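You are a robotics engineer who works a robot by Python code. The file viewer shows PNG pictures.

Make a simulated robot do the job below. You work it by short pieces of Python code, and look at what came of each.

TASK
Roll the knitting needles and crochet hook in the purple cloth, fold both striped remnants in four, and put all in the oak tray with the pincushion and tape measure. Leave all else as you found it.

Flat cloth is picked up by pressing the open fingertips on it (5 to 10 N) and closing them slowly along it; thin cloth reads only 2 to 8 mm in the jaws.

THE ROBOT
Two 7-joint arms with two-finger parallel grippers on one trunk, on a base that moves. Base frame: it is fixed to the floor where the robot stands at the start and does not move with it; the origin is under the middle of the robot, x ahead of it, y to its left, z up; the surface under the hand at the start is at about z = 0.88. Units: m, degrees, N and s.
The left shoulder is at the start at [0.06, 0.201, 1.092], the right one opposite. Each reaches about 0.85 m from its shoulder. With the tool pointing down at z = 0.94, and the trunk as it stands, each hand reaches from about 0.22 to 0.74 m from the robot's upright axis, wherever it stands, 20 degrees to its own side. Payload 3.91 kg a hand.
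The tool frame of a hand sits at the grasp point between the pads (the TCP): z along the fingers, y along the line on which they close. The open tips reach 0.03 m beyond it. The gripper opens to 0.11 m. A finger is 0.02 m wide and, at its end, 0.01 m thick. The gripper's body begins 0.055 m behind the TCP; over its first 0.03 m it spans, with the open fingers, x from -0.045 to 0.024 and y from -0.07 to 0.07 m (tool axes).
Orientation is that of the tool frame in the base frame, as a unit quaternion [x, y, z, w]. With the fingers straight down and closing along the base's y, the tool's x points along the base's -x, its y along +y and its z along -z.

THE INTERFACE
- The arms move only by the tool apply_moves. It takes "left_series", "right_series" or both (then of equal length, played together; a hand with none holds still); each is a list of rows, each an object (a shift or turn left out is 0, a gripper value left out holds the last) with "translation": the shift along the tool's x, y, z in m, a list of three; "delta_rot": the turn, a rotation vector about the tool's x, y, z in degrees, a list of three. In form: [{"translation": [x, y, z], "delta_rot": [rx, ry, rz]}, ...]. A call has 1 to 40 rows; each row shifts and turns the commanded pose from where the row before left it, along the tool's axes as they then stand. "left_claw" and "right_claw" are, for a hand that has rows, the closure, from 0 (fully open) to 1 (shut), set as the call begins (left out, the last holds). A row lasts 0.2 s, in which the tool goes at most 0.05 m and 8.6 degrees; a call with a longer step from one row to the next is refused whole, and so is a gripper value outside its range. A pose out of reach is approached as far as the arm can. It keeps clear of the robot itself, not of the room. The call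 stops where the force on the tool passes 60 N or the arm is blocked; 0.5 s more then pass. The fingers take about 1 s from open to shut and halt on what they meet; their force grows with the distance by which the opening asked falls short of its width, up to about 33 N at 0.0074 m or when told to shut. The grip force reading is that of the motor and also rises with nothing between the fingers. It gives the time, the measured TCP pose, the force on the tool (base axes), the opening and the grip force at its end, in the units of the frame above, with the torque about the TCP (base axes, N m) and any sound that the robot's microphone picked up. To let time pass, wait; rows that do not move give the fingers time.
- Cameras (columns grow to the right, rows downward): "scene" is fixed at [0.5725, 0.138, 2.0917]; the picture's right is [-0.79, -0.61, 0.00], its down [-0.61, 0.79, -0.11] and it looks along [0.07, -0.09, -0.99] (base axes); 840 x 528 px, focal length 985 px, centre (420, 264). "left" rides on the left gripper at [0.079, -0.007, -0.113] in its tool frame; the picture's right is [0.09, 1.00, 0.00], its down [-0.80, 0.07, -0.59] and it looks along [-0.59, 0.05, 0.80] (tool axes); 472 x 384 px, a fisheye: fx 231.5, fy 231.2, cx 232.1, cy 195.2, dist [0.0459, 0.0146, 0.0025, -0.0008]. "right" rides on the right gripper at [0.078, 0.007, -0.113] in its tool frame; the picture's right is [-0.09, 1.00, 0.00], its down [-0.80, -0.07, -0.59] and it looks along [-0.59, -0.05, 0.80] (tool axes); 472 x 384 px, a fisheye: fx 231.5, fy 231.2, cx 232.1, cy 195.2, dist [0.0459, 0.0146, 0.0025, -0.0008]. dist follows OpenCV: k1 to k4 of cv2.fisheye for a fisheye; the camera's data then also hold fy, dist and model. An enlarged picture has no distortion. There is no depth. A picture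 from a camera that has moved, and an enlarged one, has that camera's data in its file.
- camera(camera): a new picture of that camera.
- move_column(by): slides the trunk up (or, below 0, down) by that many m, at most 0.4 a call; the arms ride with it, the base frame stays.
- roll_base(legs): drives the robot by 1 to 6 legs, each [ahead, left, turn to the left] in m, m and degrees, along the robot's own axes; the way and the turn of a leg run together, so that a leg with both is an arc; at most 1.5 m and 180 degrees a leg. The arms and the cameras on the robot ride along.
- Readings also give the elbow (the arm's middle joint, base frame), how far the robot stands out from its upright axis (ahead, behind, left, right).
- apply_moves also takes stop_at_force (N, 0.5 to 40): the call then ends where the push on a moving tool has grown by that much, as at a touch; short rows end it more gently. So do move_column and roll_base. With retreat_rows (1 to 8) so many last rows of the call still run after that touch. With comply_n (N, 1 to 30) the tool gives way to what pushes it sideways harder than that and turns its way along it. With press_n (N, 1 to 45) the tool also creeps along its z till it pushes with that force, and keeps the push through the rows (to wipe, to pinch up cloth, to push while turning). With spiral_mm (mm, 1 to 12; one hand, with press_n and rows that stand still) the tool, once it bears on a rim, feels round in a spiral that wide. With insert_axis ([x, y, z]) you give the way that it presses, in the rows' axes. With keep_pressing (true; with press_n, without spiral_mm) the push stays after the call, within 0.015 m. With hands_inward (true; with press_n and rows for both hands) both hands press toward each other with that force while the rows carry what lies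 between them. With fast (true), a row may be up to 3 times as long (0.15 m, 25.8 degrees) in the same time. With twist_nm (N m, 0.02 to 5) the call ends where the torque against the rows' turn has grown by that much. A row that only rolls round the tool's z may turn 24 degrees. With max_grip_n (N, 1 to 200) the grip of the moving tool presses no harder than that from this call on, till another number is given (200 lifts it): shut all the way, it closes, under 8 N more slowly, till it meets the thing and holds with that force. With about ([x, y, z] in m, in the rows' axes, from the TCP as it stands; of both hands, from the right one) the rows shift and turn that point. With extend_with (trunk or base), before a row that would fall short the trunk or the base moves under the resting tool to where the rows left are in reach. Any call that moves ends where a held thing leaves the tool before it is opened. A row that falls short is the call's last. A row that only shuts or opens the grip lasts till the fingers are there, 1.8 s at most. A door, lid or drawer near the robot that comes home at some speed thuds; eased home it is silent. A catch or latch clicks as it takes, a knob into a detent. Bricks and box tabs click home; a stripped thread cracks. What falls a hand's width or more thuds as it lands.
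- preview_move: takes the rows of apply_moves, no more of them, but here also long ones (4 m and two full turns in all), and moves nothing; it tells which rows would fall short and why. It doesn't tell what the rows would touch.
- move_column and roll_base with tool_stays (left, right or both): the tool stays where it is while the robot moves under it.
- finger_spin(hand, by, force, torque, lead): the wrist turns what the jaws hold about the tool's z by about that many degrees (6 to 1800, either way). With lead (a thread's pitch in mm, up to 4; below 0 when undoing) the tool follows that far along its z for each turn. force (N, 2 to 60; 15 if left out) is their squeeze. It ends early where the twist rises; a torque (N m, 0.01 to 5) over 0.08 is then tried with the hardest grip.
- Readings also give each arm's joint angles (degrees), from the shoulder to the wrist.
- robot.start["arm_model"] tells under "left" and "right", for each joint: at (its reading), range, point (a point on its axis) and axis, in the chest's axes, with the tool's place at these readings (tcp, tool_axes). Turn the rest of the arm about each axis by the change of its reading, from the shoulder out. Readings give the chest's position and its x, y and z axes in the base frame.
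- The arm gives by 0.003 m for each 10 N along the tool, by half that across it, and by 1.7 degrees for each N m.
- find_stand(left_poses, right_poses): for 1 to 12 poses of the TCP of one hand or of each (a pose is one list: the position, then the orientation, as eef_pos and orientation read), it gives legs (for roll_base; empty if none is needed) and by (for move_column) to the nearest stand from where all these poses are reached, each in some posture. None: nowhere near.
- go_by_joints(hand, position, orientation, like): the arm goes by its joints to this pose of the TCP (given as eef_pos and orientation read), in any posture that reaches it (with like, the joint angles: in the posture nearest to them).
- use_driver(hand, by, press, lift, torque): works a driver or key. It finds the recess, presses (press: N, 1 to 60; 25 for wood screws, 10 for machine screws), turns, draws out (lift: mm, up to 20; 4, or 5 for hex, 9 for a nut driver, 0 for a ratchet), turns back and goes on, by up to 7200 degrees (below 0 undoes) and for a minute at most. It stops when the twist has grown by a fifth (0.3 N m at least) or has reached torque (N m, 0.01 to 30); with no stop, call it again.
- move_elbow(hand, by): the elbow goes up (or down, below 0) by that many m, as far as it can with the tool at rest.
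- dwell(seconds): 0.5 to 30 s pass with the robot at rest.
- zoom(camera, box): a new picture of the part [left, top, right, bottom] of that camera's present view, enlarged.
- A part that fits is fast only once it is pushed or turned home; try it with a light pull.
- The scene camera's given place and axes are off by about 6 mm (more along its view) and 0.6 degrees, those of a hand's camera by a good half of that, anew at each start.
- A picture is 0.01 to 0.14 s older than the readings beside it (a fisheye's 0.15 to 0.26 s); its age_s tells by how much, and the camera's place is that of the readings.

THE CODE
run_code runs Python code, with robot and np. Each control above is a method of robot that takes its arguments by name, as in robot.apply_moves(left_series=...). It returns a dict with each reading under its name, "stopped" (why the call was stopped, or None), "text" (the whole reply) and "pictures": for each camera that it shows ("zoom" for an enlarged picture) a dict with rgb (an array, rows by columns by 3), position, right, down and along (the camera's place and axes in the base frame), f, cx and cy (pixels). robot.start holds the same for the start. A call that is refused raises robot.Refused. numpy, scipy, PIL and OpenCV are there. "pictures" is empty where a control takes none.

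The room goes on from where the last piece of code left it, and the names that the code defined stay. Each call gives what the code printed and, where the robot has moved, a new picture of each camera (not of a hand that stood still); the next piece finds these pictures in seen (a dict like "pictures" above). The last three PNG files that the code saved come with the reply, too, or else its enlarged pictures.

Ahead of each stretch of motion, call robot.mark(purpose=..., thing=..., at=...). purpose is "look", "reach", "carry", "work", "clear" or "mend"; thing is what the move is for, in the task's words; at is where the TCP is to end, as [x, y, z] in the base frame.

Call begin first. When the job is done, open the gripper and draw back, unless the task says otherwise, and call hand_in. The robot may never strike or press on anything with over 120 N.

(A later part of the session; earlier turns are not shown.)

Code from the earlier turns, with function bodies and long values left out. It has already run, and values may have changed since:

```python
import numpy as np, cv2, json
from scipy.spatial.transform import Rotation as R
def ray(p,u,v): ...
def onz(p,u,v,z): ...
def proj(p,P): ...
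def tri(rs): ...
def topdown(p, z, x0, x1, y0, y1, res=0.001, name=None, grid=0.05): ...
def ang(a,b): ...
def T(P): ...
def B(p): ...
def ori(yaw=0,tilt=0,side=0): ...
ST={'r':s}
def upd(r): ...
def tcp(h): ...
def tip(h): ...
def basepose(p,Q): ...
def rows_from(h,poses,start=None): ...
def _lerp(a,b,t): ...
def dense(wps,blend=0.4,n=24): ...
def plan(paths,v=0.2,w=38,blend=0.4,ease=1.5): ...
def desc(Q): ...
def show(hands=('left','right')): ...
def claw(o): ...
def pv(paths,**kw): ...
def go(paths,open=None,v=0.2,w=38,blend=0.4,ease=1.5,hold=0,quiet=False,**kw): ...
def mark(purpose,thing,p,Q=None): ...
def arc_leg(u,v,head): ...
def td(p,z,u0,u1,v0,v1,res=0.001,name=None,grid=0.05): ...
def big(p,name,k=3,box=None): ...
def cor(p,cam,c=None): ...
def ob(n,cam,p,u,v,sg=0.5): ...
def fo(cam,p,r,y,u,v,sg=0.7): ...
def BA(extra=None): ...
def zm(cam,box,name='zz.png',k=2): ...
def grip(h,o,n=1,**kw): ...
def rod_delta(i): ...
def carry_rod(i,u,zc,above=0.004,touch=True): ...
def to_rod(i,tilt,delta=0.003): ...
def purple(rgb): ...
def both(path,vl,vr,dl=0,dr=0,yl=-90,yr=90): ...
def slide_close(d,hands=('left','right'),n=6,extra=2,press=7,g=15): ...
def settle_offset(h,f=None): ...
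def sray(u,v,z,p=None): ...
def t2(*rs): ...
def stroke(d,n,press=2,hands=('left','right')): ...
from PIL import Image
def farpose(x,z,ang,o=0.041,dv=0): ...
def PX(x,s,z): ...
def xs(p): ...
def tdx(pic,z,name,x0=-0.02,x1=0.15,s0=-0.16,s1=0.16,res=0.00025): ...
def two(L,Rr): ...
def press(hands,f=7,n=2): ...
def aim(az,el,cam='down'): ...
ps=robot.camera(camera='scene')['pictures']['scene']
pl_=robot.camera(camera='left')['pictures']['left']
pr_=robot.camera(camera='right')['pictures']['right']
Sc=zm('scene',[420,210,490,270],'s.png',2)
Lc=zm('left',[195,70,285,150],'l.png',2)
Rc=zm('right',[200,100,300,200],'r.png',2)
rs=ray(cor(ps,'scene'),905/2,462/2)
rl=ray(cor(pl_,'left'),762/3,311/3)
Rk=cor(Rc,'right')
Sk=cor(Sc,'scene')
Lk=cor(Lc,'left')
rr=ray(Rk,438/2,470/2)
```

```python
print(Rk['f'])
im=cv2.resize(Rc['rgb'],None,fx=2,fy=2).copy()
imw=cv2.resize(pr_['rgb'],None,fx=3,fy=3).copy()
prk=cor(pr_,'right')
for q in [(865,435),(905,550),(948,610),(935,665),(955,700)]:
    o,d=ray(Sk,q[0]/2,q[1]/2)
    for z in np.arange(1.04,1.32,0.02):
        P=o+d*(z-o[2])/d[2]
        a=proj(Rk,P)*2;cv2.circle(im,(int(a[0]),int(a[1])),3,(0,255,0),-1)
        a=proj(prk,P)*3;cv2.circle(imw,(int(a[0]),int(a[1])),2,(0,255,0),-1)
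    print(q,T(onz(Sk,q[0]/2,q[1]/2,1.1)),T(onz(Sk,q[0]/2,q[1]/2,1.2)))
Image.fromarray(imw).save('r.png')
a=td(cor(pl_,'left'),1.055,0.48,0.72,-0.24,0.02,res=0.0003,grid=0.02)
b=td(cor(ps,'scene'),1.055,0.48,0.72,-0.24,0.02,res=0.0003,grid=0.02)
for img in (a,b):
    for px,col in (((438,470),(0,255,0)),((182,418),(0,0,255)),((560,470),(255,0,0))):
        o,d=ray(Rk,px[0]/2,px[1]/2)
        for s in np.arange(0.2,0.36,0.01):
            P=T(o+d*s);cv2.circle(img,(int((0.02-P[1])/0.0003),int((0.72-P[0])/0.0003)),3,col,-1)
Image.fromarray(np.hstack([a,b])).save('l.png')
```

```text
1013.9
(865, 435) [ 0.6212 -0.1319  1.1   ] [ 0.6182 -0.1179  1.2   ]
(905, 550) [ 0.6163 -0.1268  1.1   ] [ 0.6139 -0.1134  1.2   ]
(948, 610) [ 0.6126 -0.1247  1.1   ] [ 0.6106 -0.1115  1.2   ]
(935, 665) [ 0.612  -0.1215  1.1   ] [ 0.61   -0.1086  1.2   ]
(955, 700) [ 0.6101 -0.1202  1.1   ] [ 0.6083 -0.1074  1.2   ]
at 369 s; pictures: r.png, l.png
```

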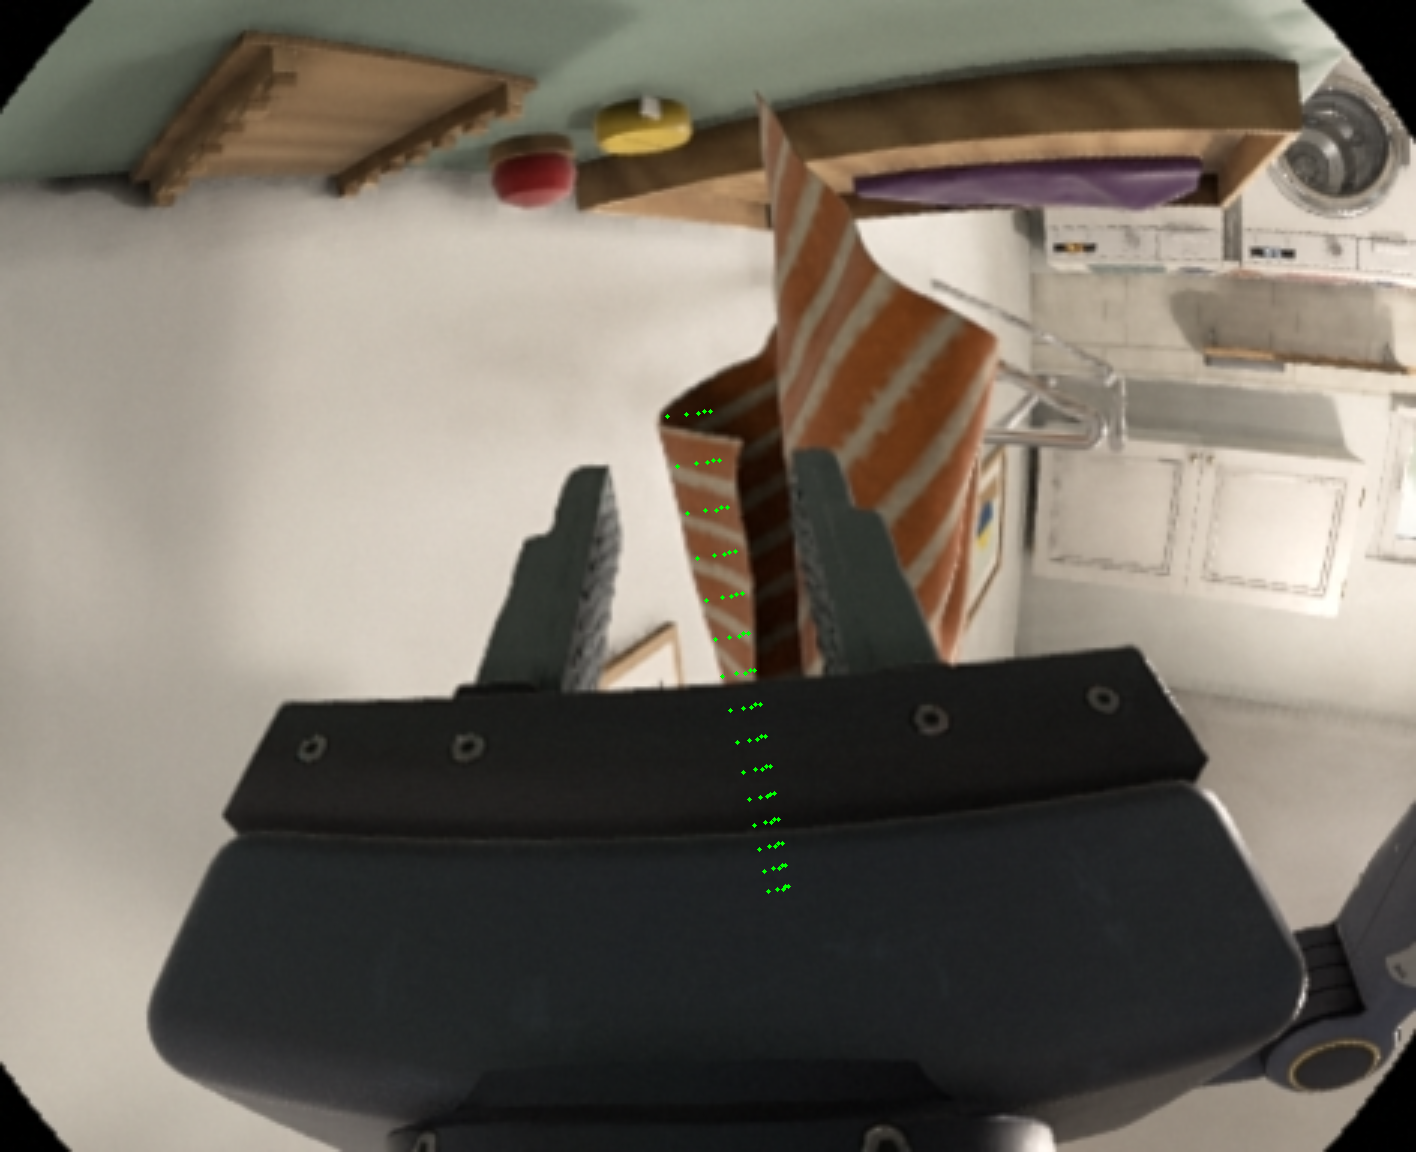

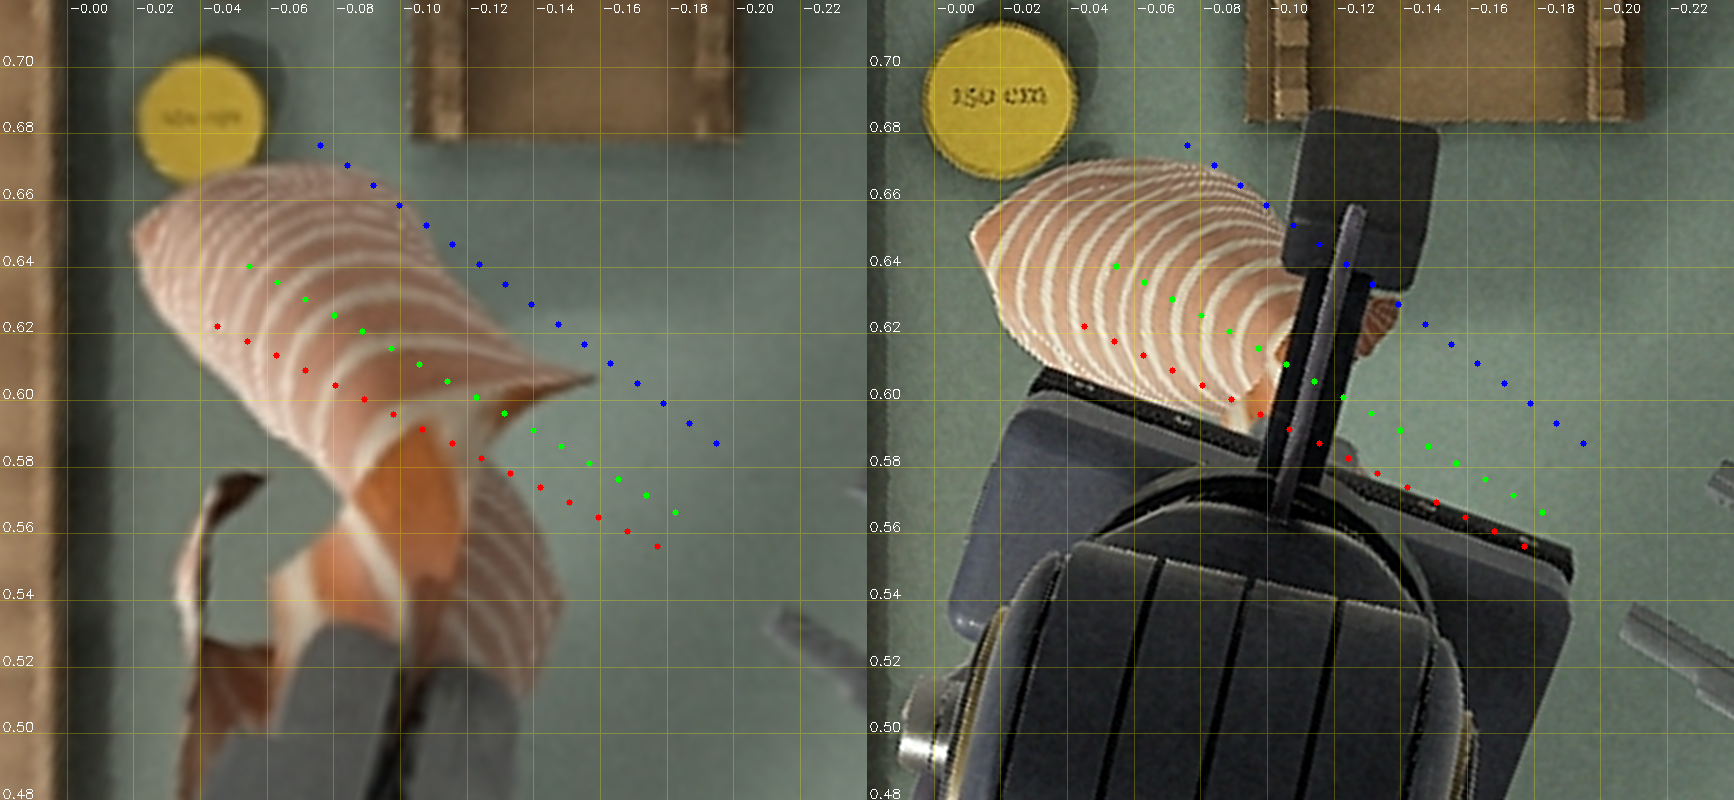

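```python
a_=np.array([0.5,0.866,0]);l_=np.array([0.866,-0.5,0])
def DL(d,l,z): return a_*d+l_*l+np.array([0,0,z])
Qr=aim(60,15)
pv({'right':[(DL(0.18,0.602,1.075),Qr),(DL(0.25,0.602,1.07),Qr)]})
mark('reach','striped remnant (orange), second corner',DL(0.245,0.602,1.07),Qr)
r=go({'right':[(DL(0.18,0.602,1.075),Qr)]},open={'right':0.05},v=0.15,hold=2)
Rd=zm('right',[180,70,320,210],'r.png',2)
Ld=zm('left',[195,60,305,170],'l.png',2)
```

```text
rows 6 every row is in reach
right tip [ 0.611  -0.1447  1.0756] z[ 0.487  0.835 -0.258] x[-0.127 -0.225 -0.966] open 0.0498 grip 0.1 F [-0.1 -0.5 -0.2] elb [ 0.35 -0.53  1.34] j [17.5, 34.5, 33.1, 118.0, 110.4, 25.3, -166.5]
t 370.3 stopped: None
at 371 s; pictures: scene, right, r.png, l.png
```

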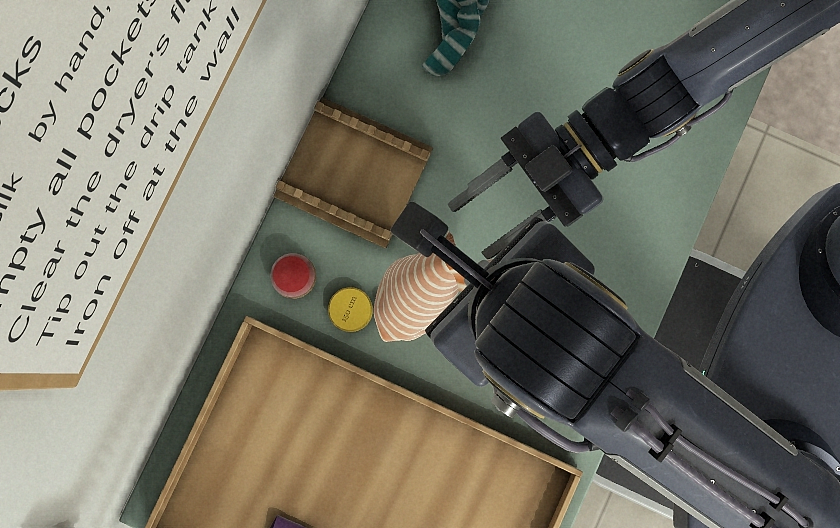

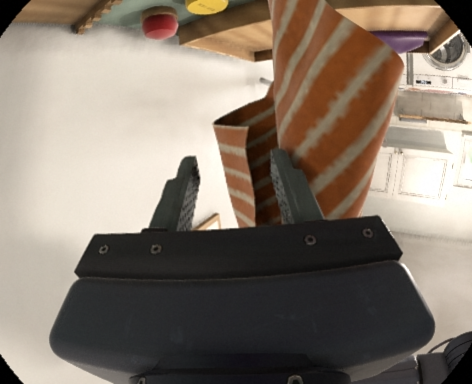

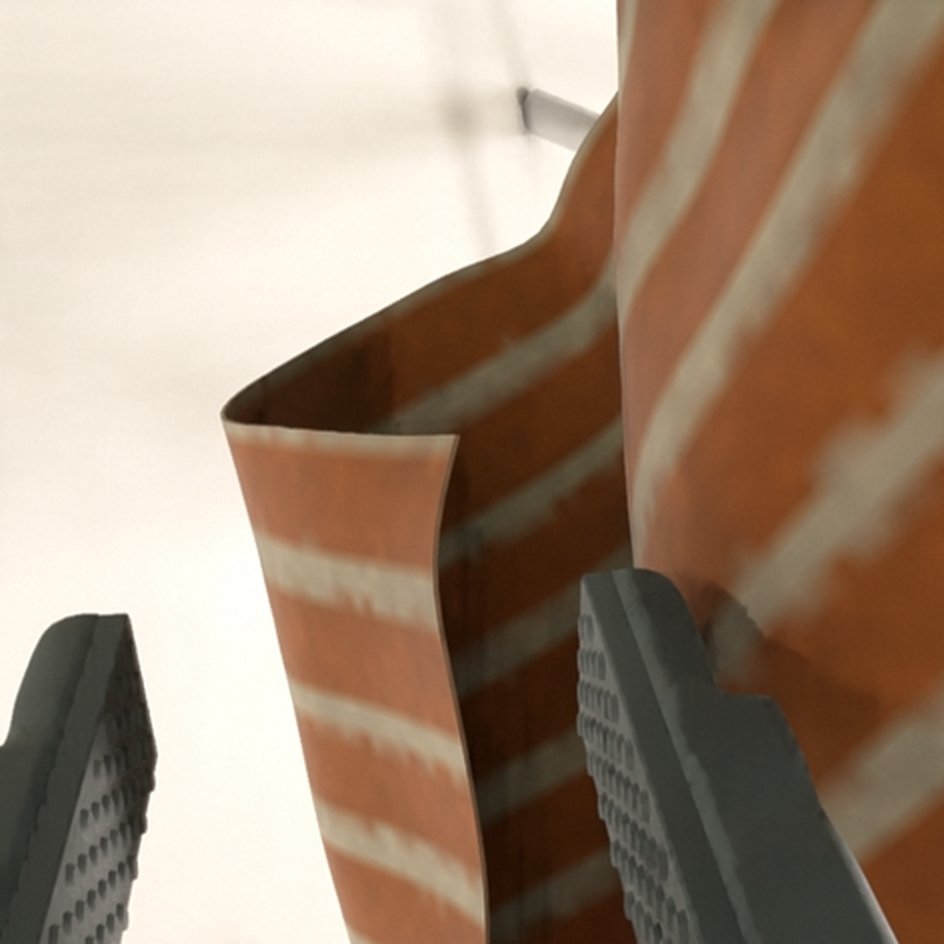

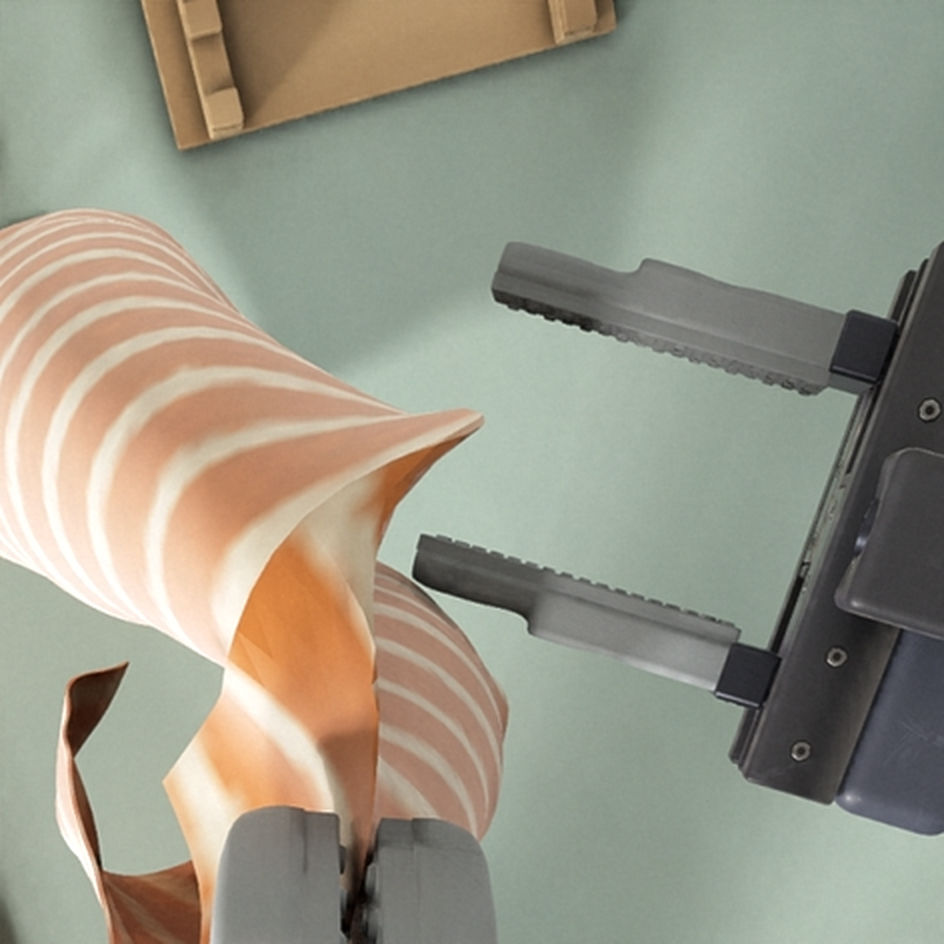

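```python
Rdk=cor(Rd,'right')
for n,a,b in (('C4',(438,470),(458,436)),('fold',(182,418),(222,415)),('bend',(497,197),(545,232))):
    P,e=t2(ray(Rk,a[0]/2,a[1]/2),ray(Rdk,b[0]/2,b[1]/2));print(n,P,e,'d',P@a_,'l',P@l_)
```

```text
C4 [ 0.613  -0.1063  1.0545] [0.0027, 0.0027] d 0.2144380819967641 l 0.584036054464442
fold [ 0.658  -0.1006  1.0498] [0.0, 0.0] d 0.2418648970298118 l 0.6200975652405598
bend [ 0.6347 -0.0356  1.0261] [0.002, 0.002] d 0.28646570744301736 l 0.5674346656988937
at 371 s; pictures: none, as the robot has not moved
```

```python
r=go({'right':[(DL(0.246,0.601,1.064),Qr)]},v=0.08,hold=1)
Rd=zm('right',[180,100,320,240],'r0.png',2)
r=grip('right',0,n=1,max_grip_n=20)
Rd=zm('right',[180,100,320,240],'r.png',2)
Ld=zm('left',[195,60,305,170],'l.png',2)
```

```text
right tip [ 0.6441 -0.0871  1.0637] z[ 0.48   0.838 -0.258] x[-0.128 -0.223 -0.966] open 0.0498 grip 0.0 F [-0.4 -0.1 -0.2] elb [ 0.38 -0.46  1.34] j [-3.0, 40.4, 16.4, 108.9, 117.2, 29.5, -165.2]
t 372.7 stopped: None
right tip [ 0.6441 -0.087   1.0643] z[ 0.479  0.838 -0.261] x[-0.128 -0.227 -0.965] open 0.0019 grip 19.5 F [ 0.  -0.4  0.2] elb [ 0.38 -0.46  1.34] j [-3.1, 40.3, 16.3, 108.9, 117.1, 29.4, -165.0]
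t 375.8 stopped: None
at 376 s; pictures: scene, right, r0.png, r.png, l.png
```

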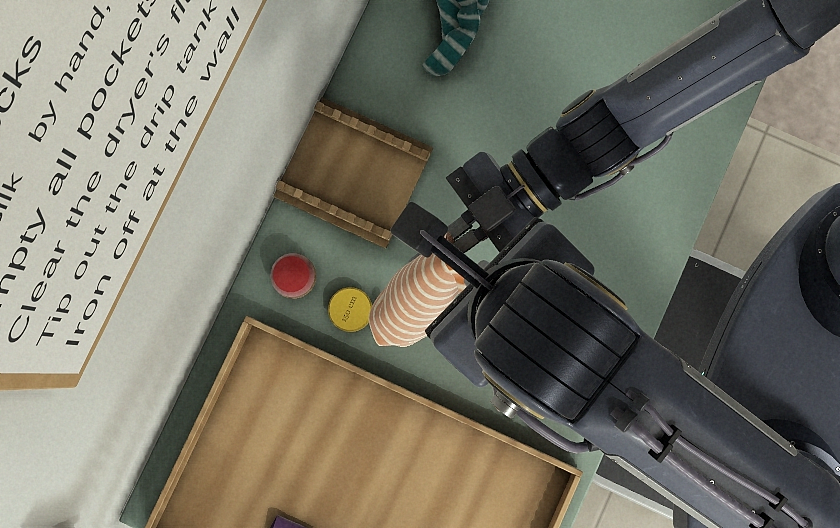

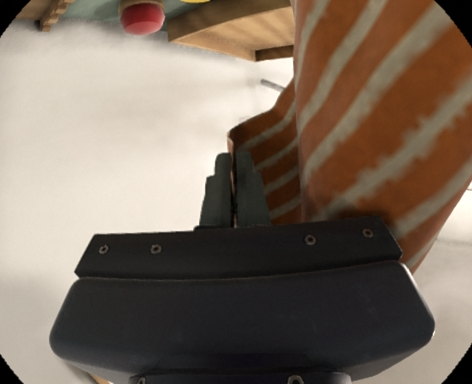

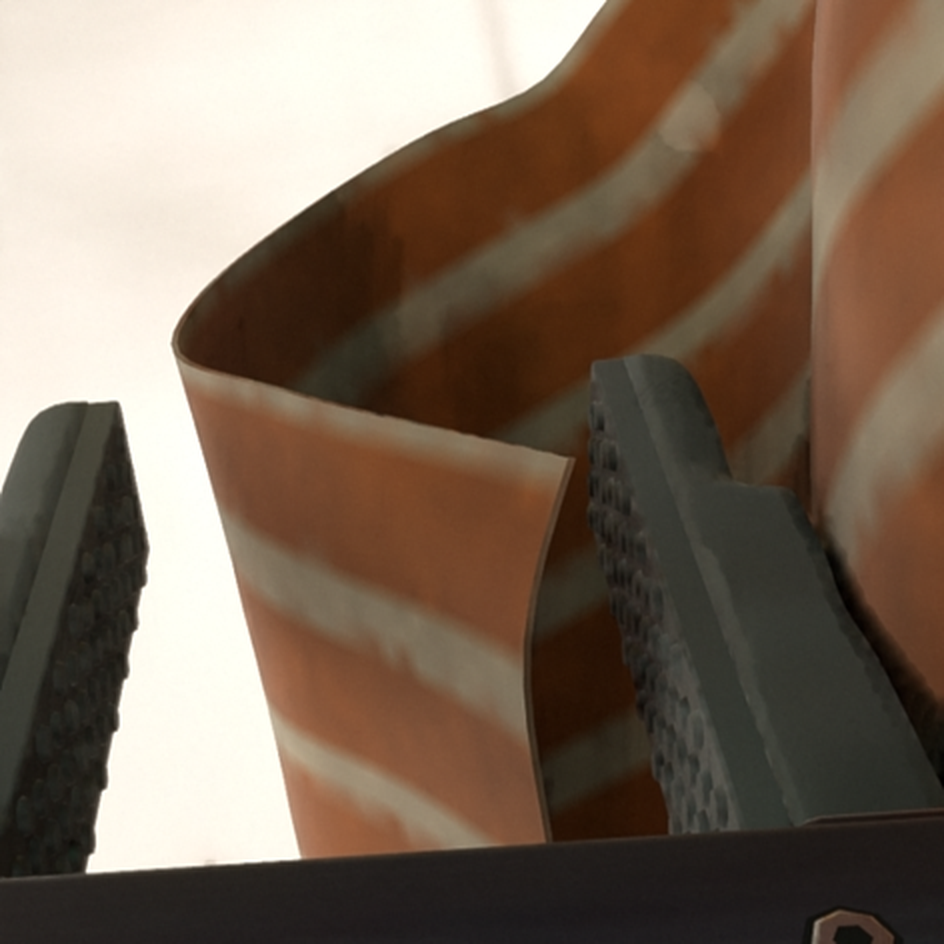

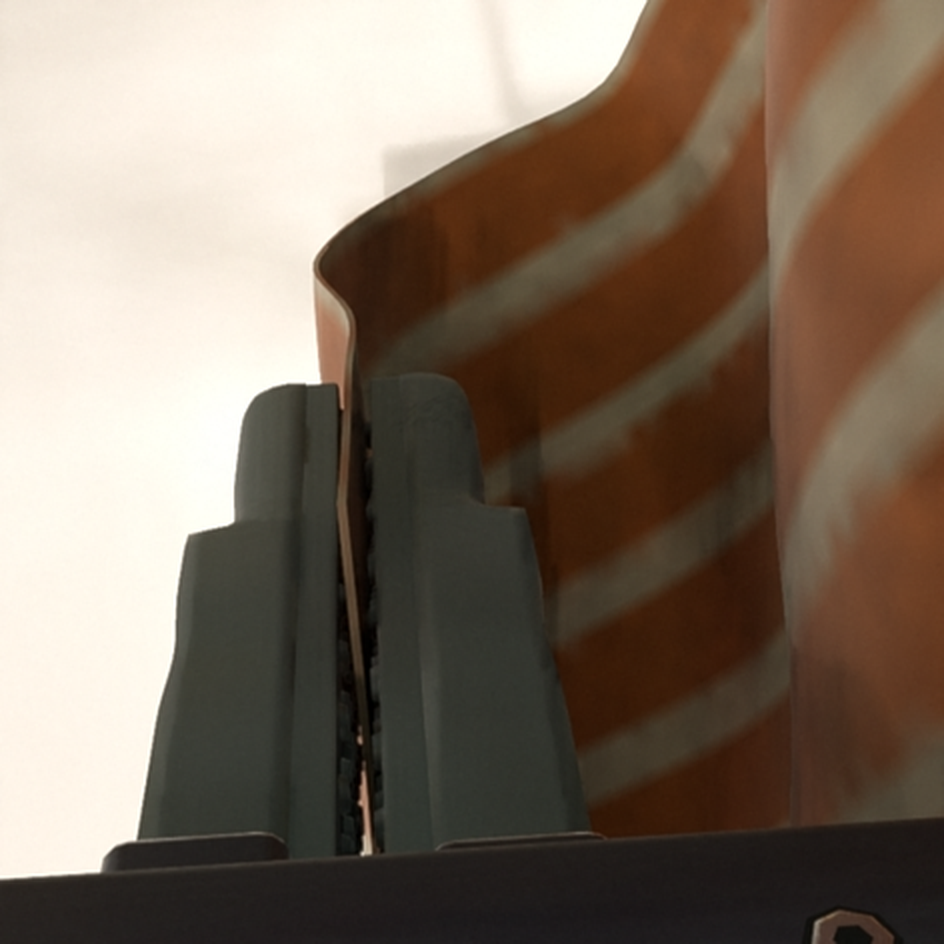

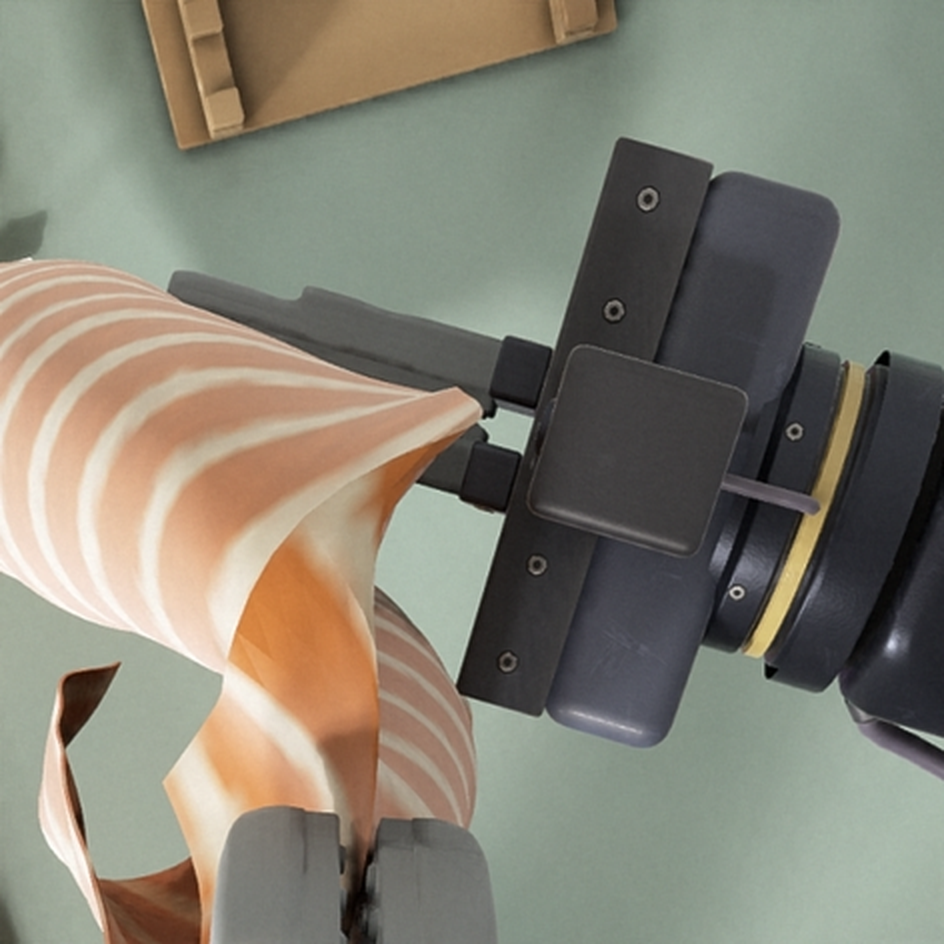

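```python
from scipy.spatial.transform import Slerp
def sl(Q0,Q1,t): return Slerp([0,1],R.concatenate([Q0,Q1]))(t)
pL,QL=tip('left');pR,QR=tip('right')
QL1=ori(90,12,-15);QR1=ori(90,12,-5)
L=[([0.55,-0.065,1.30],sl(QL,QL1,0.4)),([0.51,-0.058,1.26],sl(QL,QL1,0.75)),([0.47,-0.055,1.22],QL1)]
Rr=[([0.58,-0.215,1.10],sl(QR,QR1,0.35)),([0.52,-0.305,1.17],sl(QR,QR1,0.72)),([0.47,-0.33,1.22],QR1)]
for a,b in zip(L,Rr): print(np.linalg.norm(np.array(a[0])-b[0]))
P1={'left':L,'right':Rr}
pv(P1,v=0.15)
```

```text
0.2517935662402834
0.2630760346363766
0.275
rows 14 every row is in reach
at 376 s; pictures: scene
```

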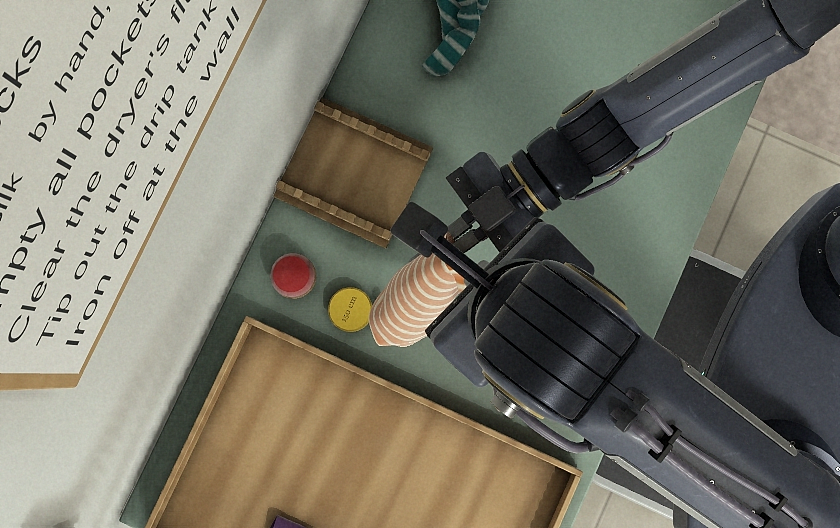

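```python
pl=plan(P1,v=0.15)
r=robot.preview_move(**{h+'_series':rows_from(h,p)[:40] for h,p in pl.items()})
print({k:v for k,v in r.items() if k!='pictures'})
print({k:v for k,v in ST['r'].items() if k not in('pictures','text')})
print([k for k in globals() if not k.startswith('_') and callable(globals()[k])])
```

```text
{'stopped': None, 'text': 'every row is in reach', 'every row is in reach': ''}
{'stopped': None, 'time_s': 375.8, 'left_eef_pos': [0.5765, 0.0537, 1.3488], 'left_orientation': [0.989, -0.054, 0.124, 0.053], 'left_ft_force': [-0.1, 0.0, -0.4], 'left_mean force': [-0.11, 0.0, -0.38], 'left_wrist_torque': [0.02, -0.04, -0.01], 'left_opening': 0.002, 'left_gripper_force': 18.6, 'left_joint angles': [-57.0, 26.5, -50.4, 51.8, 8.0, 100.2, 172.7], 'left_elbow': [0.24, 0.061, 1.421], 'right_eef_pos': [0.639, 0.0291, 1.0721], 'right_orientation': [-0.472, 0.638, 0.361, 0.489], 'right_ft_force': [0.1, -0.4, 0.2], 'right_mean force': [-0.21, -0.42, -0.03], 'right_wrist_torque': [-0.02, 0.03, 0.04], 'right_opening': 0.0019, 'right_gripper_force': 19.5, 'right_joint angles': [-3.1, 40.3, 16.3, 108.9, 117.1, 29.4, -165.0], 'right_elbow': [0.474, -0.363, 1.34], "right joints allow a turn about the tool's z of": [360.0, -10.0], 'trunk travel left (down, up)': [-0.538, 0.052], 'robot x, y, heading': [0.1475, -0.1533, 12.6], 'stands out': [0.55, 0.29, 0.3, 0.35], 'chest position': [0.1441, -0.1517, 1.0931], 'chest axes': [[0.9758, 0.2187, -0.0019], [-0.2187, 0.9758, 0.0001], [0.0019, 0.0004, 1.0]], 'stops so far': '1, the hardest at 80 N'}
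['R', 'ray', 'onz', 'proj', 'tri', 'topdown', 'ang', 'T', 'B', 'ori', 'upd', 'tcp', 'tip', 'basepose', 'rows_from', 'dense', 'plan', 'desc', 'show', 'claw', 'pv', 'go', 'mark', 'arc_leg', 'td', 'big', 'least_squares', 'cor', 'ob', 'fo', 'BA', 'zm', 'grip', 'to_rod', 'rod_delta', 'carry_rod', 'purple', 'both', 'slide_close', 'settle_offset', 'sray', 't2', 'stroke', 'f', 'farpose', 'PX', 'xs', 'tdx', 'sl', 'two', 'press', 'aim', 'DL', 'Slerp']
at 376 s; pictures: scene
```

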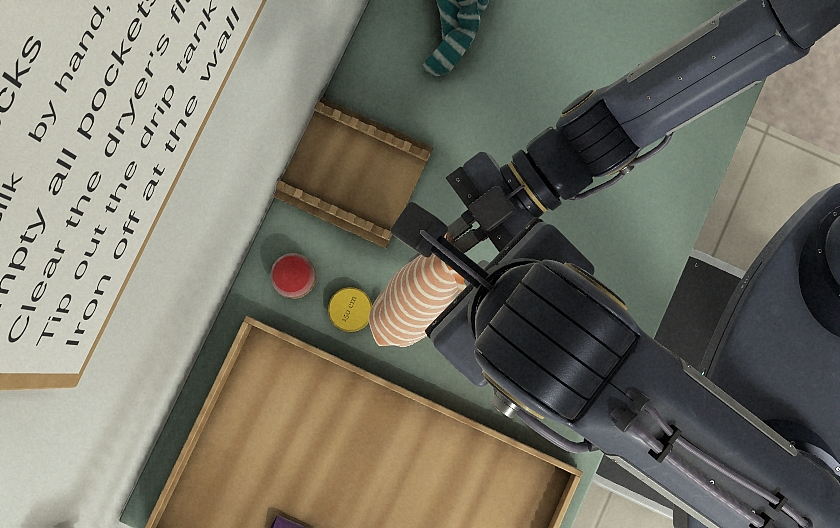

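```python
mark('work','striped remnant (orange), spread it to fold',[0.47,-0.33,1.22],QR1)
pl=plan(P1,v=0.15)
rows={h:rows_from(h,p) for h,p in pl.items()}
r=upd(robot.apply_moves(left_series=rows['left'][:9],right_series=rows['right'][:9]));show()
if T(np.array(r['right_elbow']))[1]>-0.56 and not r['stopped']:
    r=go({'left':[L[-1]],'right':[Rr[-1]]},v=0.15,hold=3)
    big(r['pictures']['left'],'l.png',2);big(r['pictures']['right'],'r.png',2)
```

```text
left tip [ 0.5264 -0.0609  1.2765] z[ 0.222 -0.221 -0.95 ] x[ 0.452 -0.84   0.301] open 0.0020 grip 18.9 F [ 0.   0.1 -0.2] elb [0.19 0.09 1.42] j [-65.5, 8.9, -43.8, 76.5, -5.0, 87.7, 139.2]
right tip [ 0.5348 -0.283   1.152 ] z[ 0.287  0.377 -0.881] x[-0.103 -0.902 -0.419] open 0.0019 grip 19.8 F [-0.2 -0.1  0. ] elb [ 0.18 -0.49  1.41] j [-25.9, 3.2, -7.8, 103.7, -2.2, 56.2, -64.3]
t 378.7 stopped: None
left tip [ 0.4696 -0.0551  1.2202] z[ 0.208 -0.255 -0.944] x[ 0.002 -0.965  0.262] open 0.0020 grip 18.8 F [-0.1  0.  -0.1] elb [0.16 0.16 1.4 ] j [-69.8, -5.3, -38.2, 96.8, -13.9, 79.7, 122.7]
right tip [ 0.4689 -0.3298  1.2199] z[ 0.213 -0.08  -0.974] x[ 0.003 -0.997  0.083] open 0.0019 grip 19.9 F [ 0.1 -0.1  0. ] elb [ 0.17 -0.5   1.41] j [-35.6, 0.7, 1.1, 94.4, -27.2, 89.7, -55.0]
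t 380.7 stopped: None
Traceback (most recent call last):
  File "code143", line 8, in <module>
    big(r['pictures']['left'],'l.png',2);big(r['pictures']['right'],'r.png',2)
        ~~~~~~~~~~~~~^^^^^^^^
KeyError: 'left'
at 381 s; pictures: scene, right, left
```

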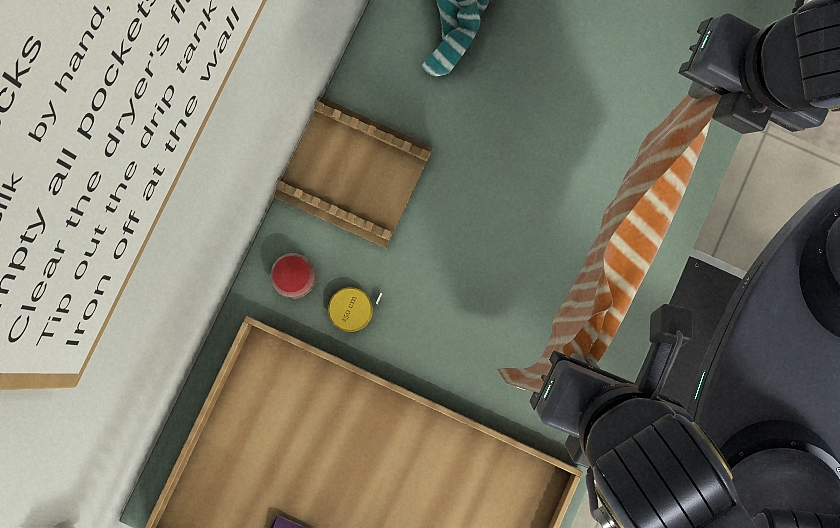

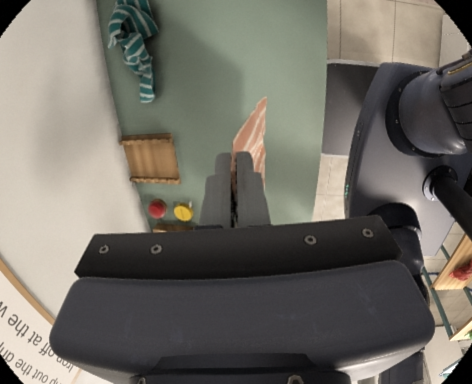

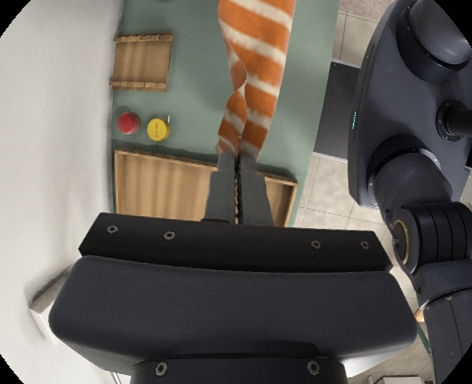

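```python
Sc=zm('scene',[430,70,800,420],'s.png',2)
Lc=zm('left',[150,0,330,190],'l.png',2)
Rc=zm('right',[180,70,300,190],'r.png',2)
```

```text
at 382 s; pictures: s.png, l.png, r.png
```

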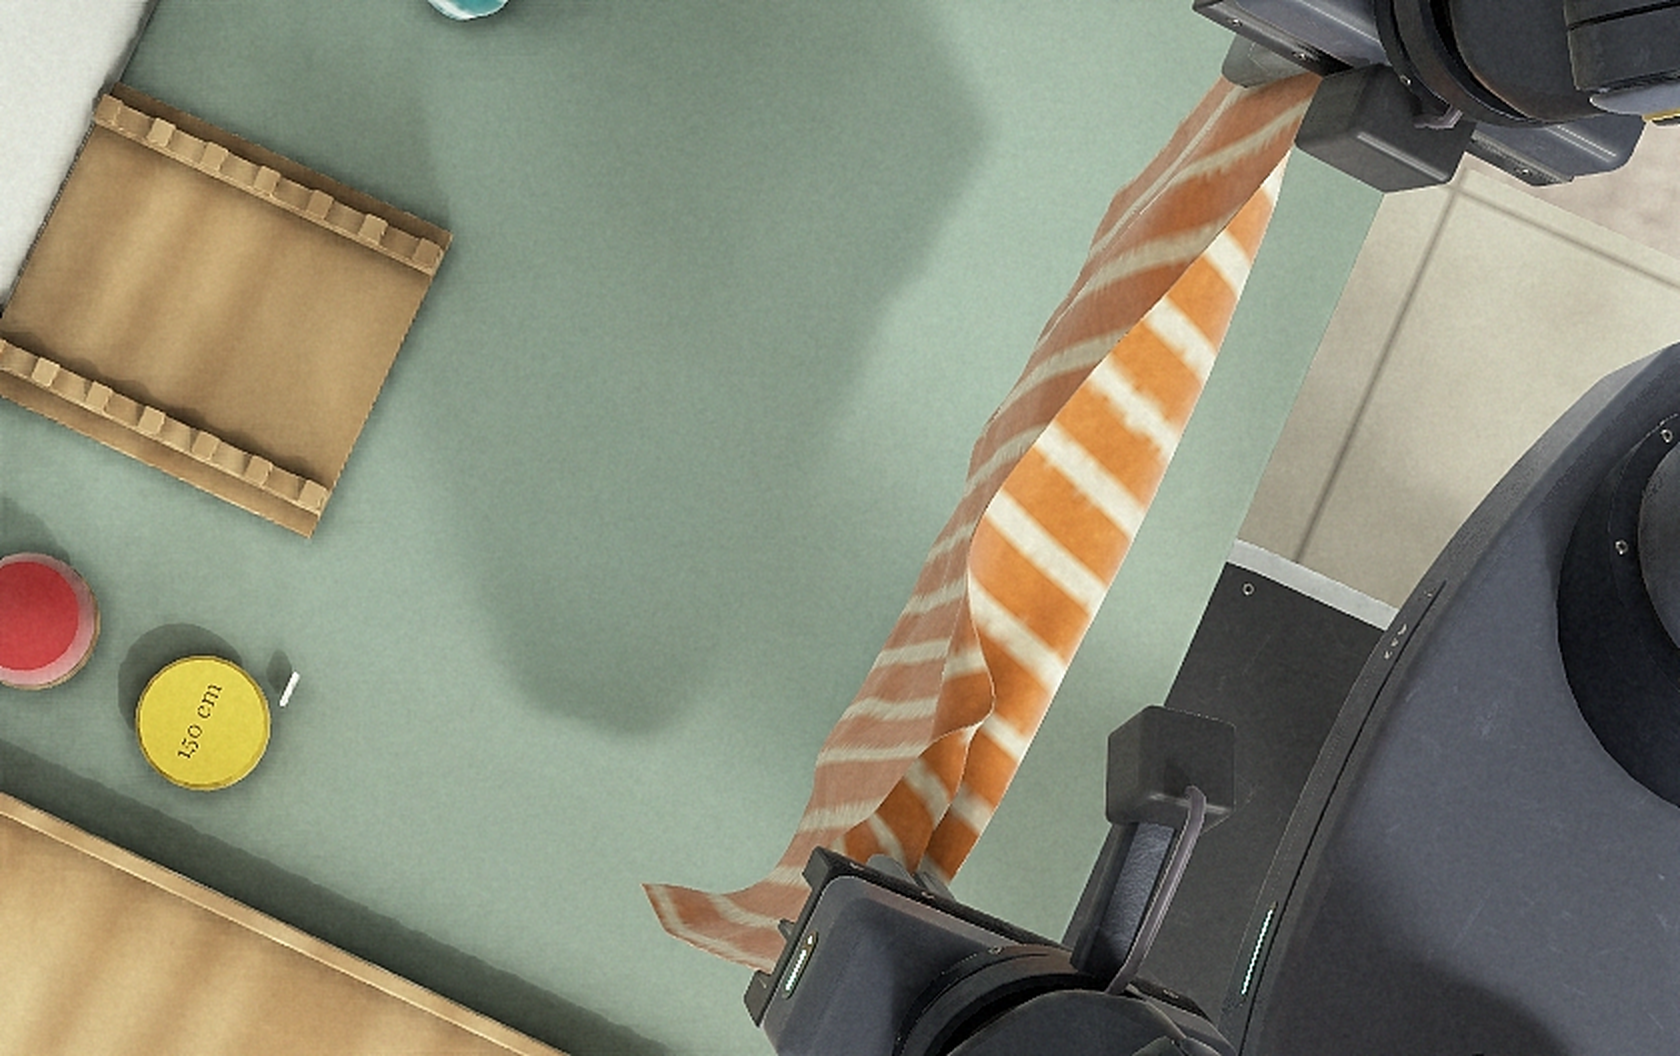

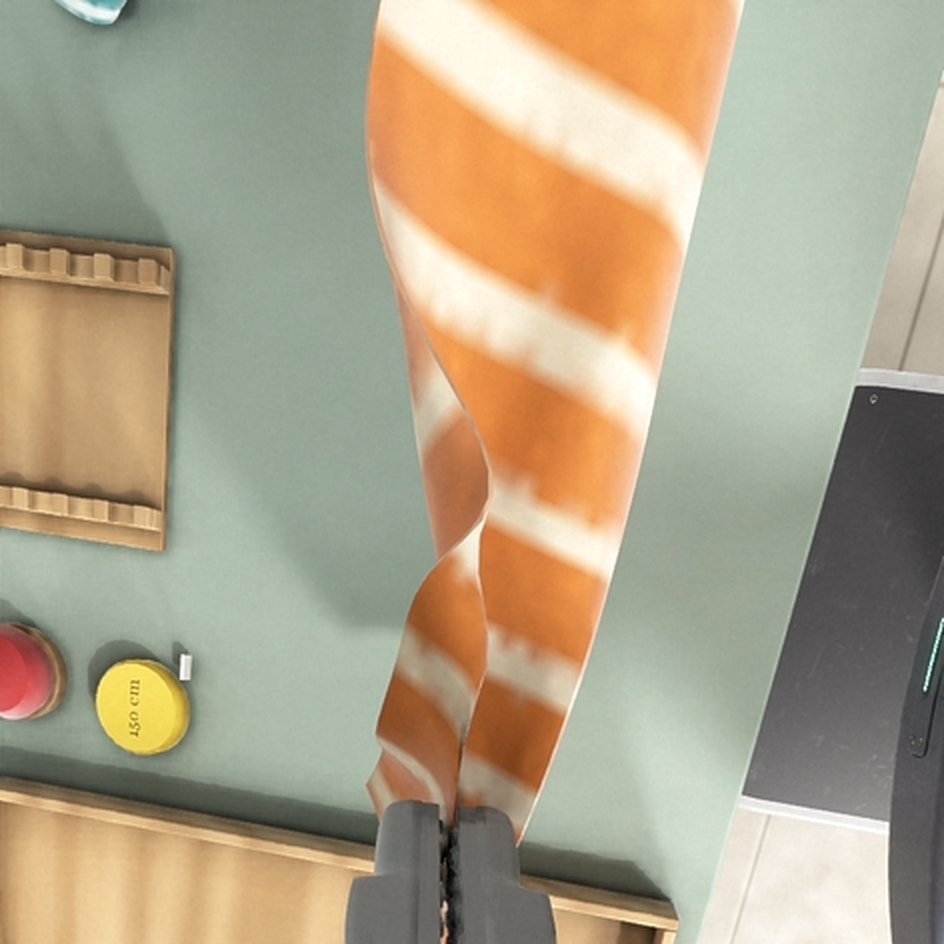

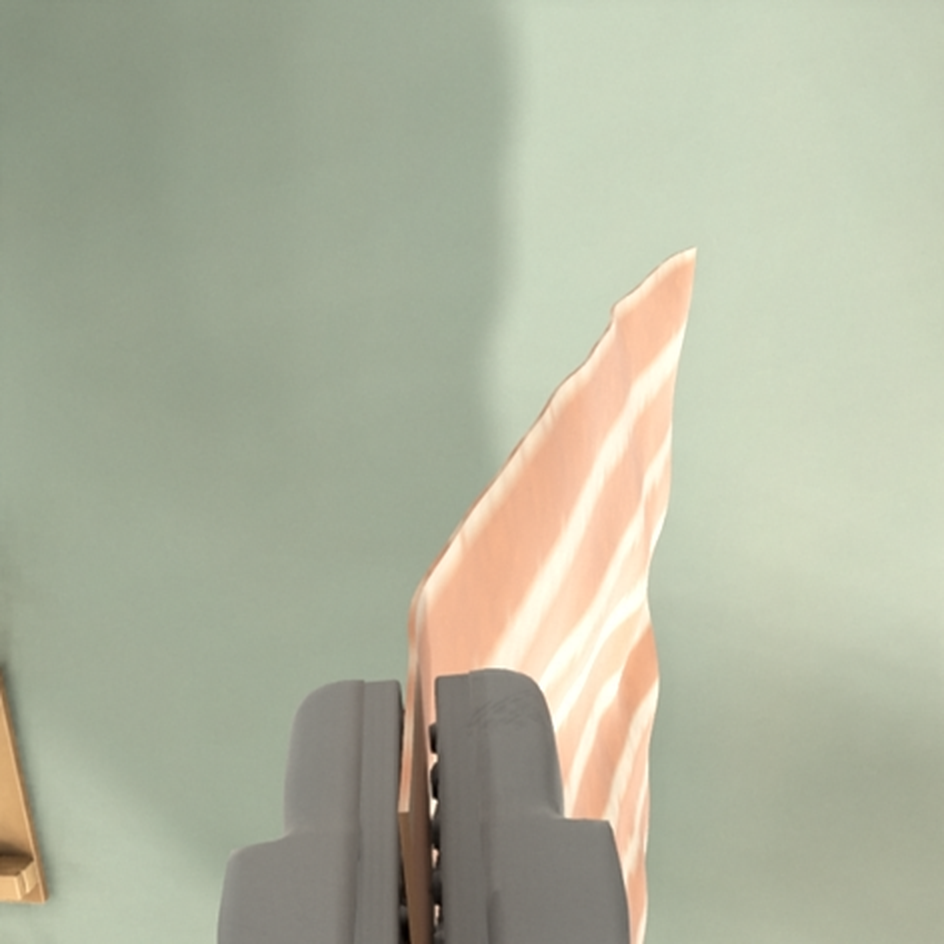

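```python
Rk=cor(Rc,'right');Sk=cor(Sc,'scene');Lk=cor(Lc,'left')
for z in (0.90,0.93,0.96): print('C2',T(onz(Sk,645/2,885/2,z)),T(onz(Sk,665/2,930/2,z)),'C3',T(onz(Rk,696/2,248/2,z)))
for a,b in (((993,712),(490,497)),((935,742),(425,580)),((868,820),(378,738)),((983,512),(378,20)),((970,595),(372,180)),((1105,595),(690,210)),((1060,672),(645,415)),((1030,742),(610,570))):
    print(a,t2(ray(Sk,a[0]/2,a[1]/2),ray(Lk,b[0]/2,b[1]/2)))
```

```text
C2 [ 0.5182 -0.0392  0.9   ] [ 0.5037 -0.0264  0.9   ] C3 [ 0.4634 -0.3269  0.9   ]
C2 [ 0.5201 -0.0381  0.93  ] [ 0.5059 -0.0256  0.93  ] C3 [ 0.4616 -0.3314  0.93  ]
C2 [ 0.5219 -0.037   0.96  ] [ 0.5082 -0.0248  0.96  ] C3 [ 0.4597 -0.3359  0.96  ]
(993, 712) (array([ 0.4689, -0.1154,  1.232 ]), [0.0017, 0.0017])
(935, 742) (array([ 0.4793, -0.1025,  1.2193]), [0.0021, 0.0021])
(868, 820) (array([ 0.4866, -0.0737,  1.2076]), [0.0014, 0.0014])
(983, 512) (array([ 0.4938, -0.1667,  1.237 ]), [0.0026, 0.0026])
(970, 595) (array([ 0.4887, -0.1426,  1.2514]), [0.0046, 0.0046])
(1105, 595) (array([ 0.4484, -0.1636,  1.2071]), [0.0009, 0.0009])
(1060, 672) (array([ 0.4482, -0.1406,  1.1839]), [0.0005, 0.0005])
(1030, 742) (array([ 0.4491, -0.1141,  1.1932]), [0.0016, 0.0016])
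at 382 s; pictures: none, as the robot has not moved
```

```python
QL1=ori(90,5,-10);QR1=ori(90,5,-3)
mark('work','striped remnant (orange), first fold',[0.625,-0.364,1.205],QR1)
r=go({'left':[([0.625,-0.078,1.205],QL1)],'right':[([0.625,-0.364,1.205],QR1)]},v=0.12,hold=3)
Sd=zm('scene',[330,0,700,350],'s.png',2)
Ld=zm('left',[150,0,330,190],'l.png',2)
Rd=zm('right',[180,70,300,190],'r.png',2)
```

```text
left tip [ 0.6259 -0.0792  1.2045] z[ 0.088 -0.172 -0.981] x[ 0.004 -0.985  0.173] open 0.0020 grip 18.2 F [-0.1 -2.3  0. ] elb [ 0.29 -0.    1.41] j [-45.6, 32.9, -44.1, 61.7, 11.6, 89.4, 97.3]
right tip [ 0.6251 -0.3641  1.205 ] z[ 0.089 -0.054 -0.995] x[ 0.002 -0.999  0.054] open 0.0019 grip 20.2 F [ 0.2  2.3 -0.4] elb [ 0.3  -0.43  1.4 ] j [-21.6, 26.2, -5.0, 61.8, -21.5, 93.6, -75.2]
t 384.6 stopped: None
at 387 s; pictures: scene, right, left, s.png, l.png, r.png
```

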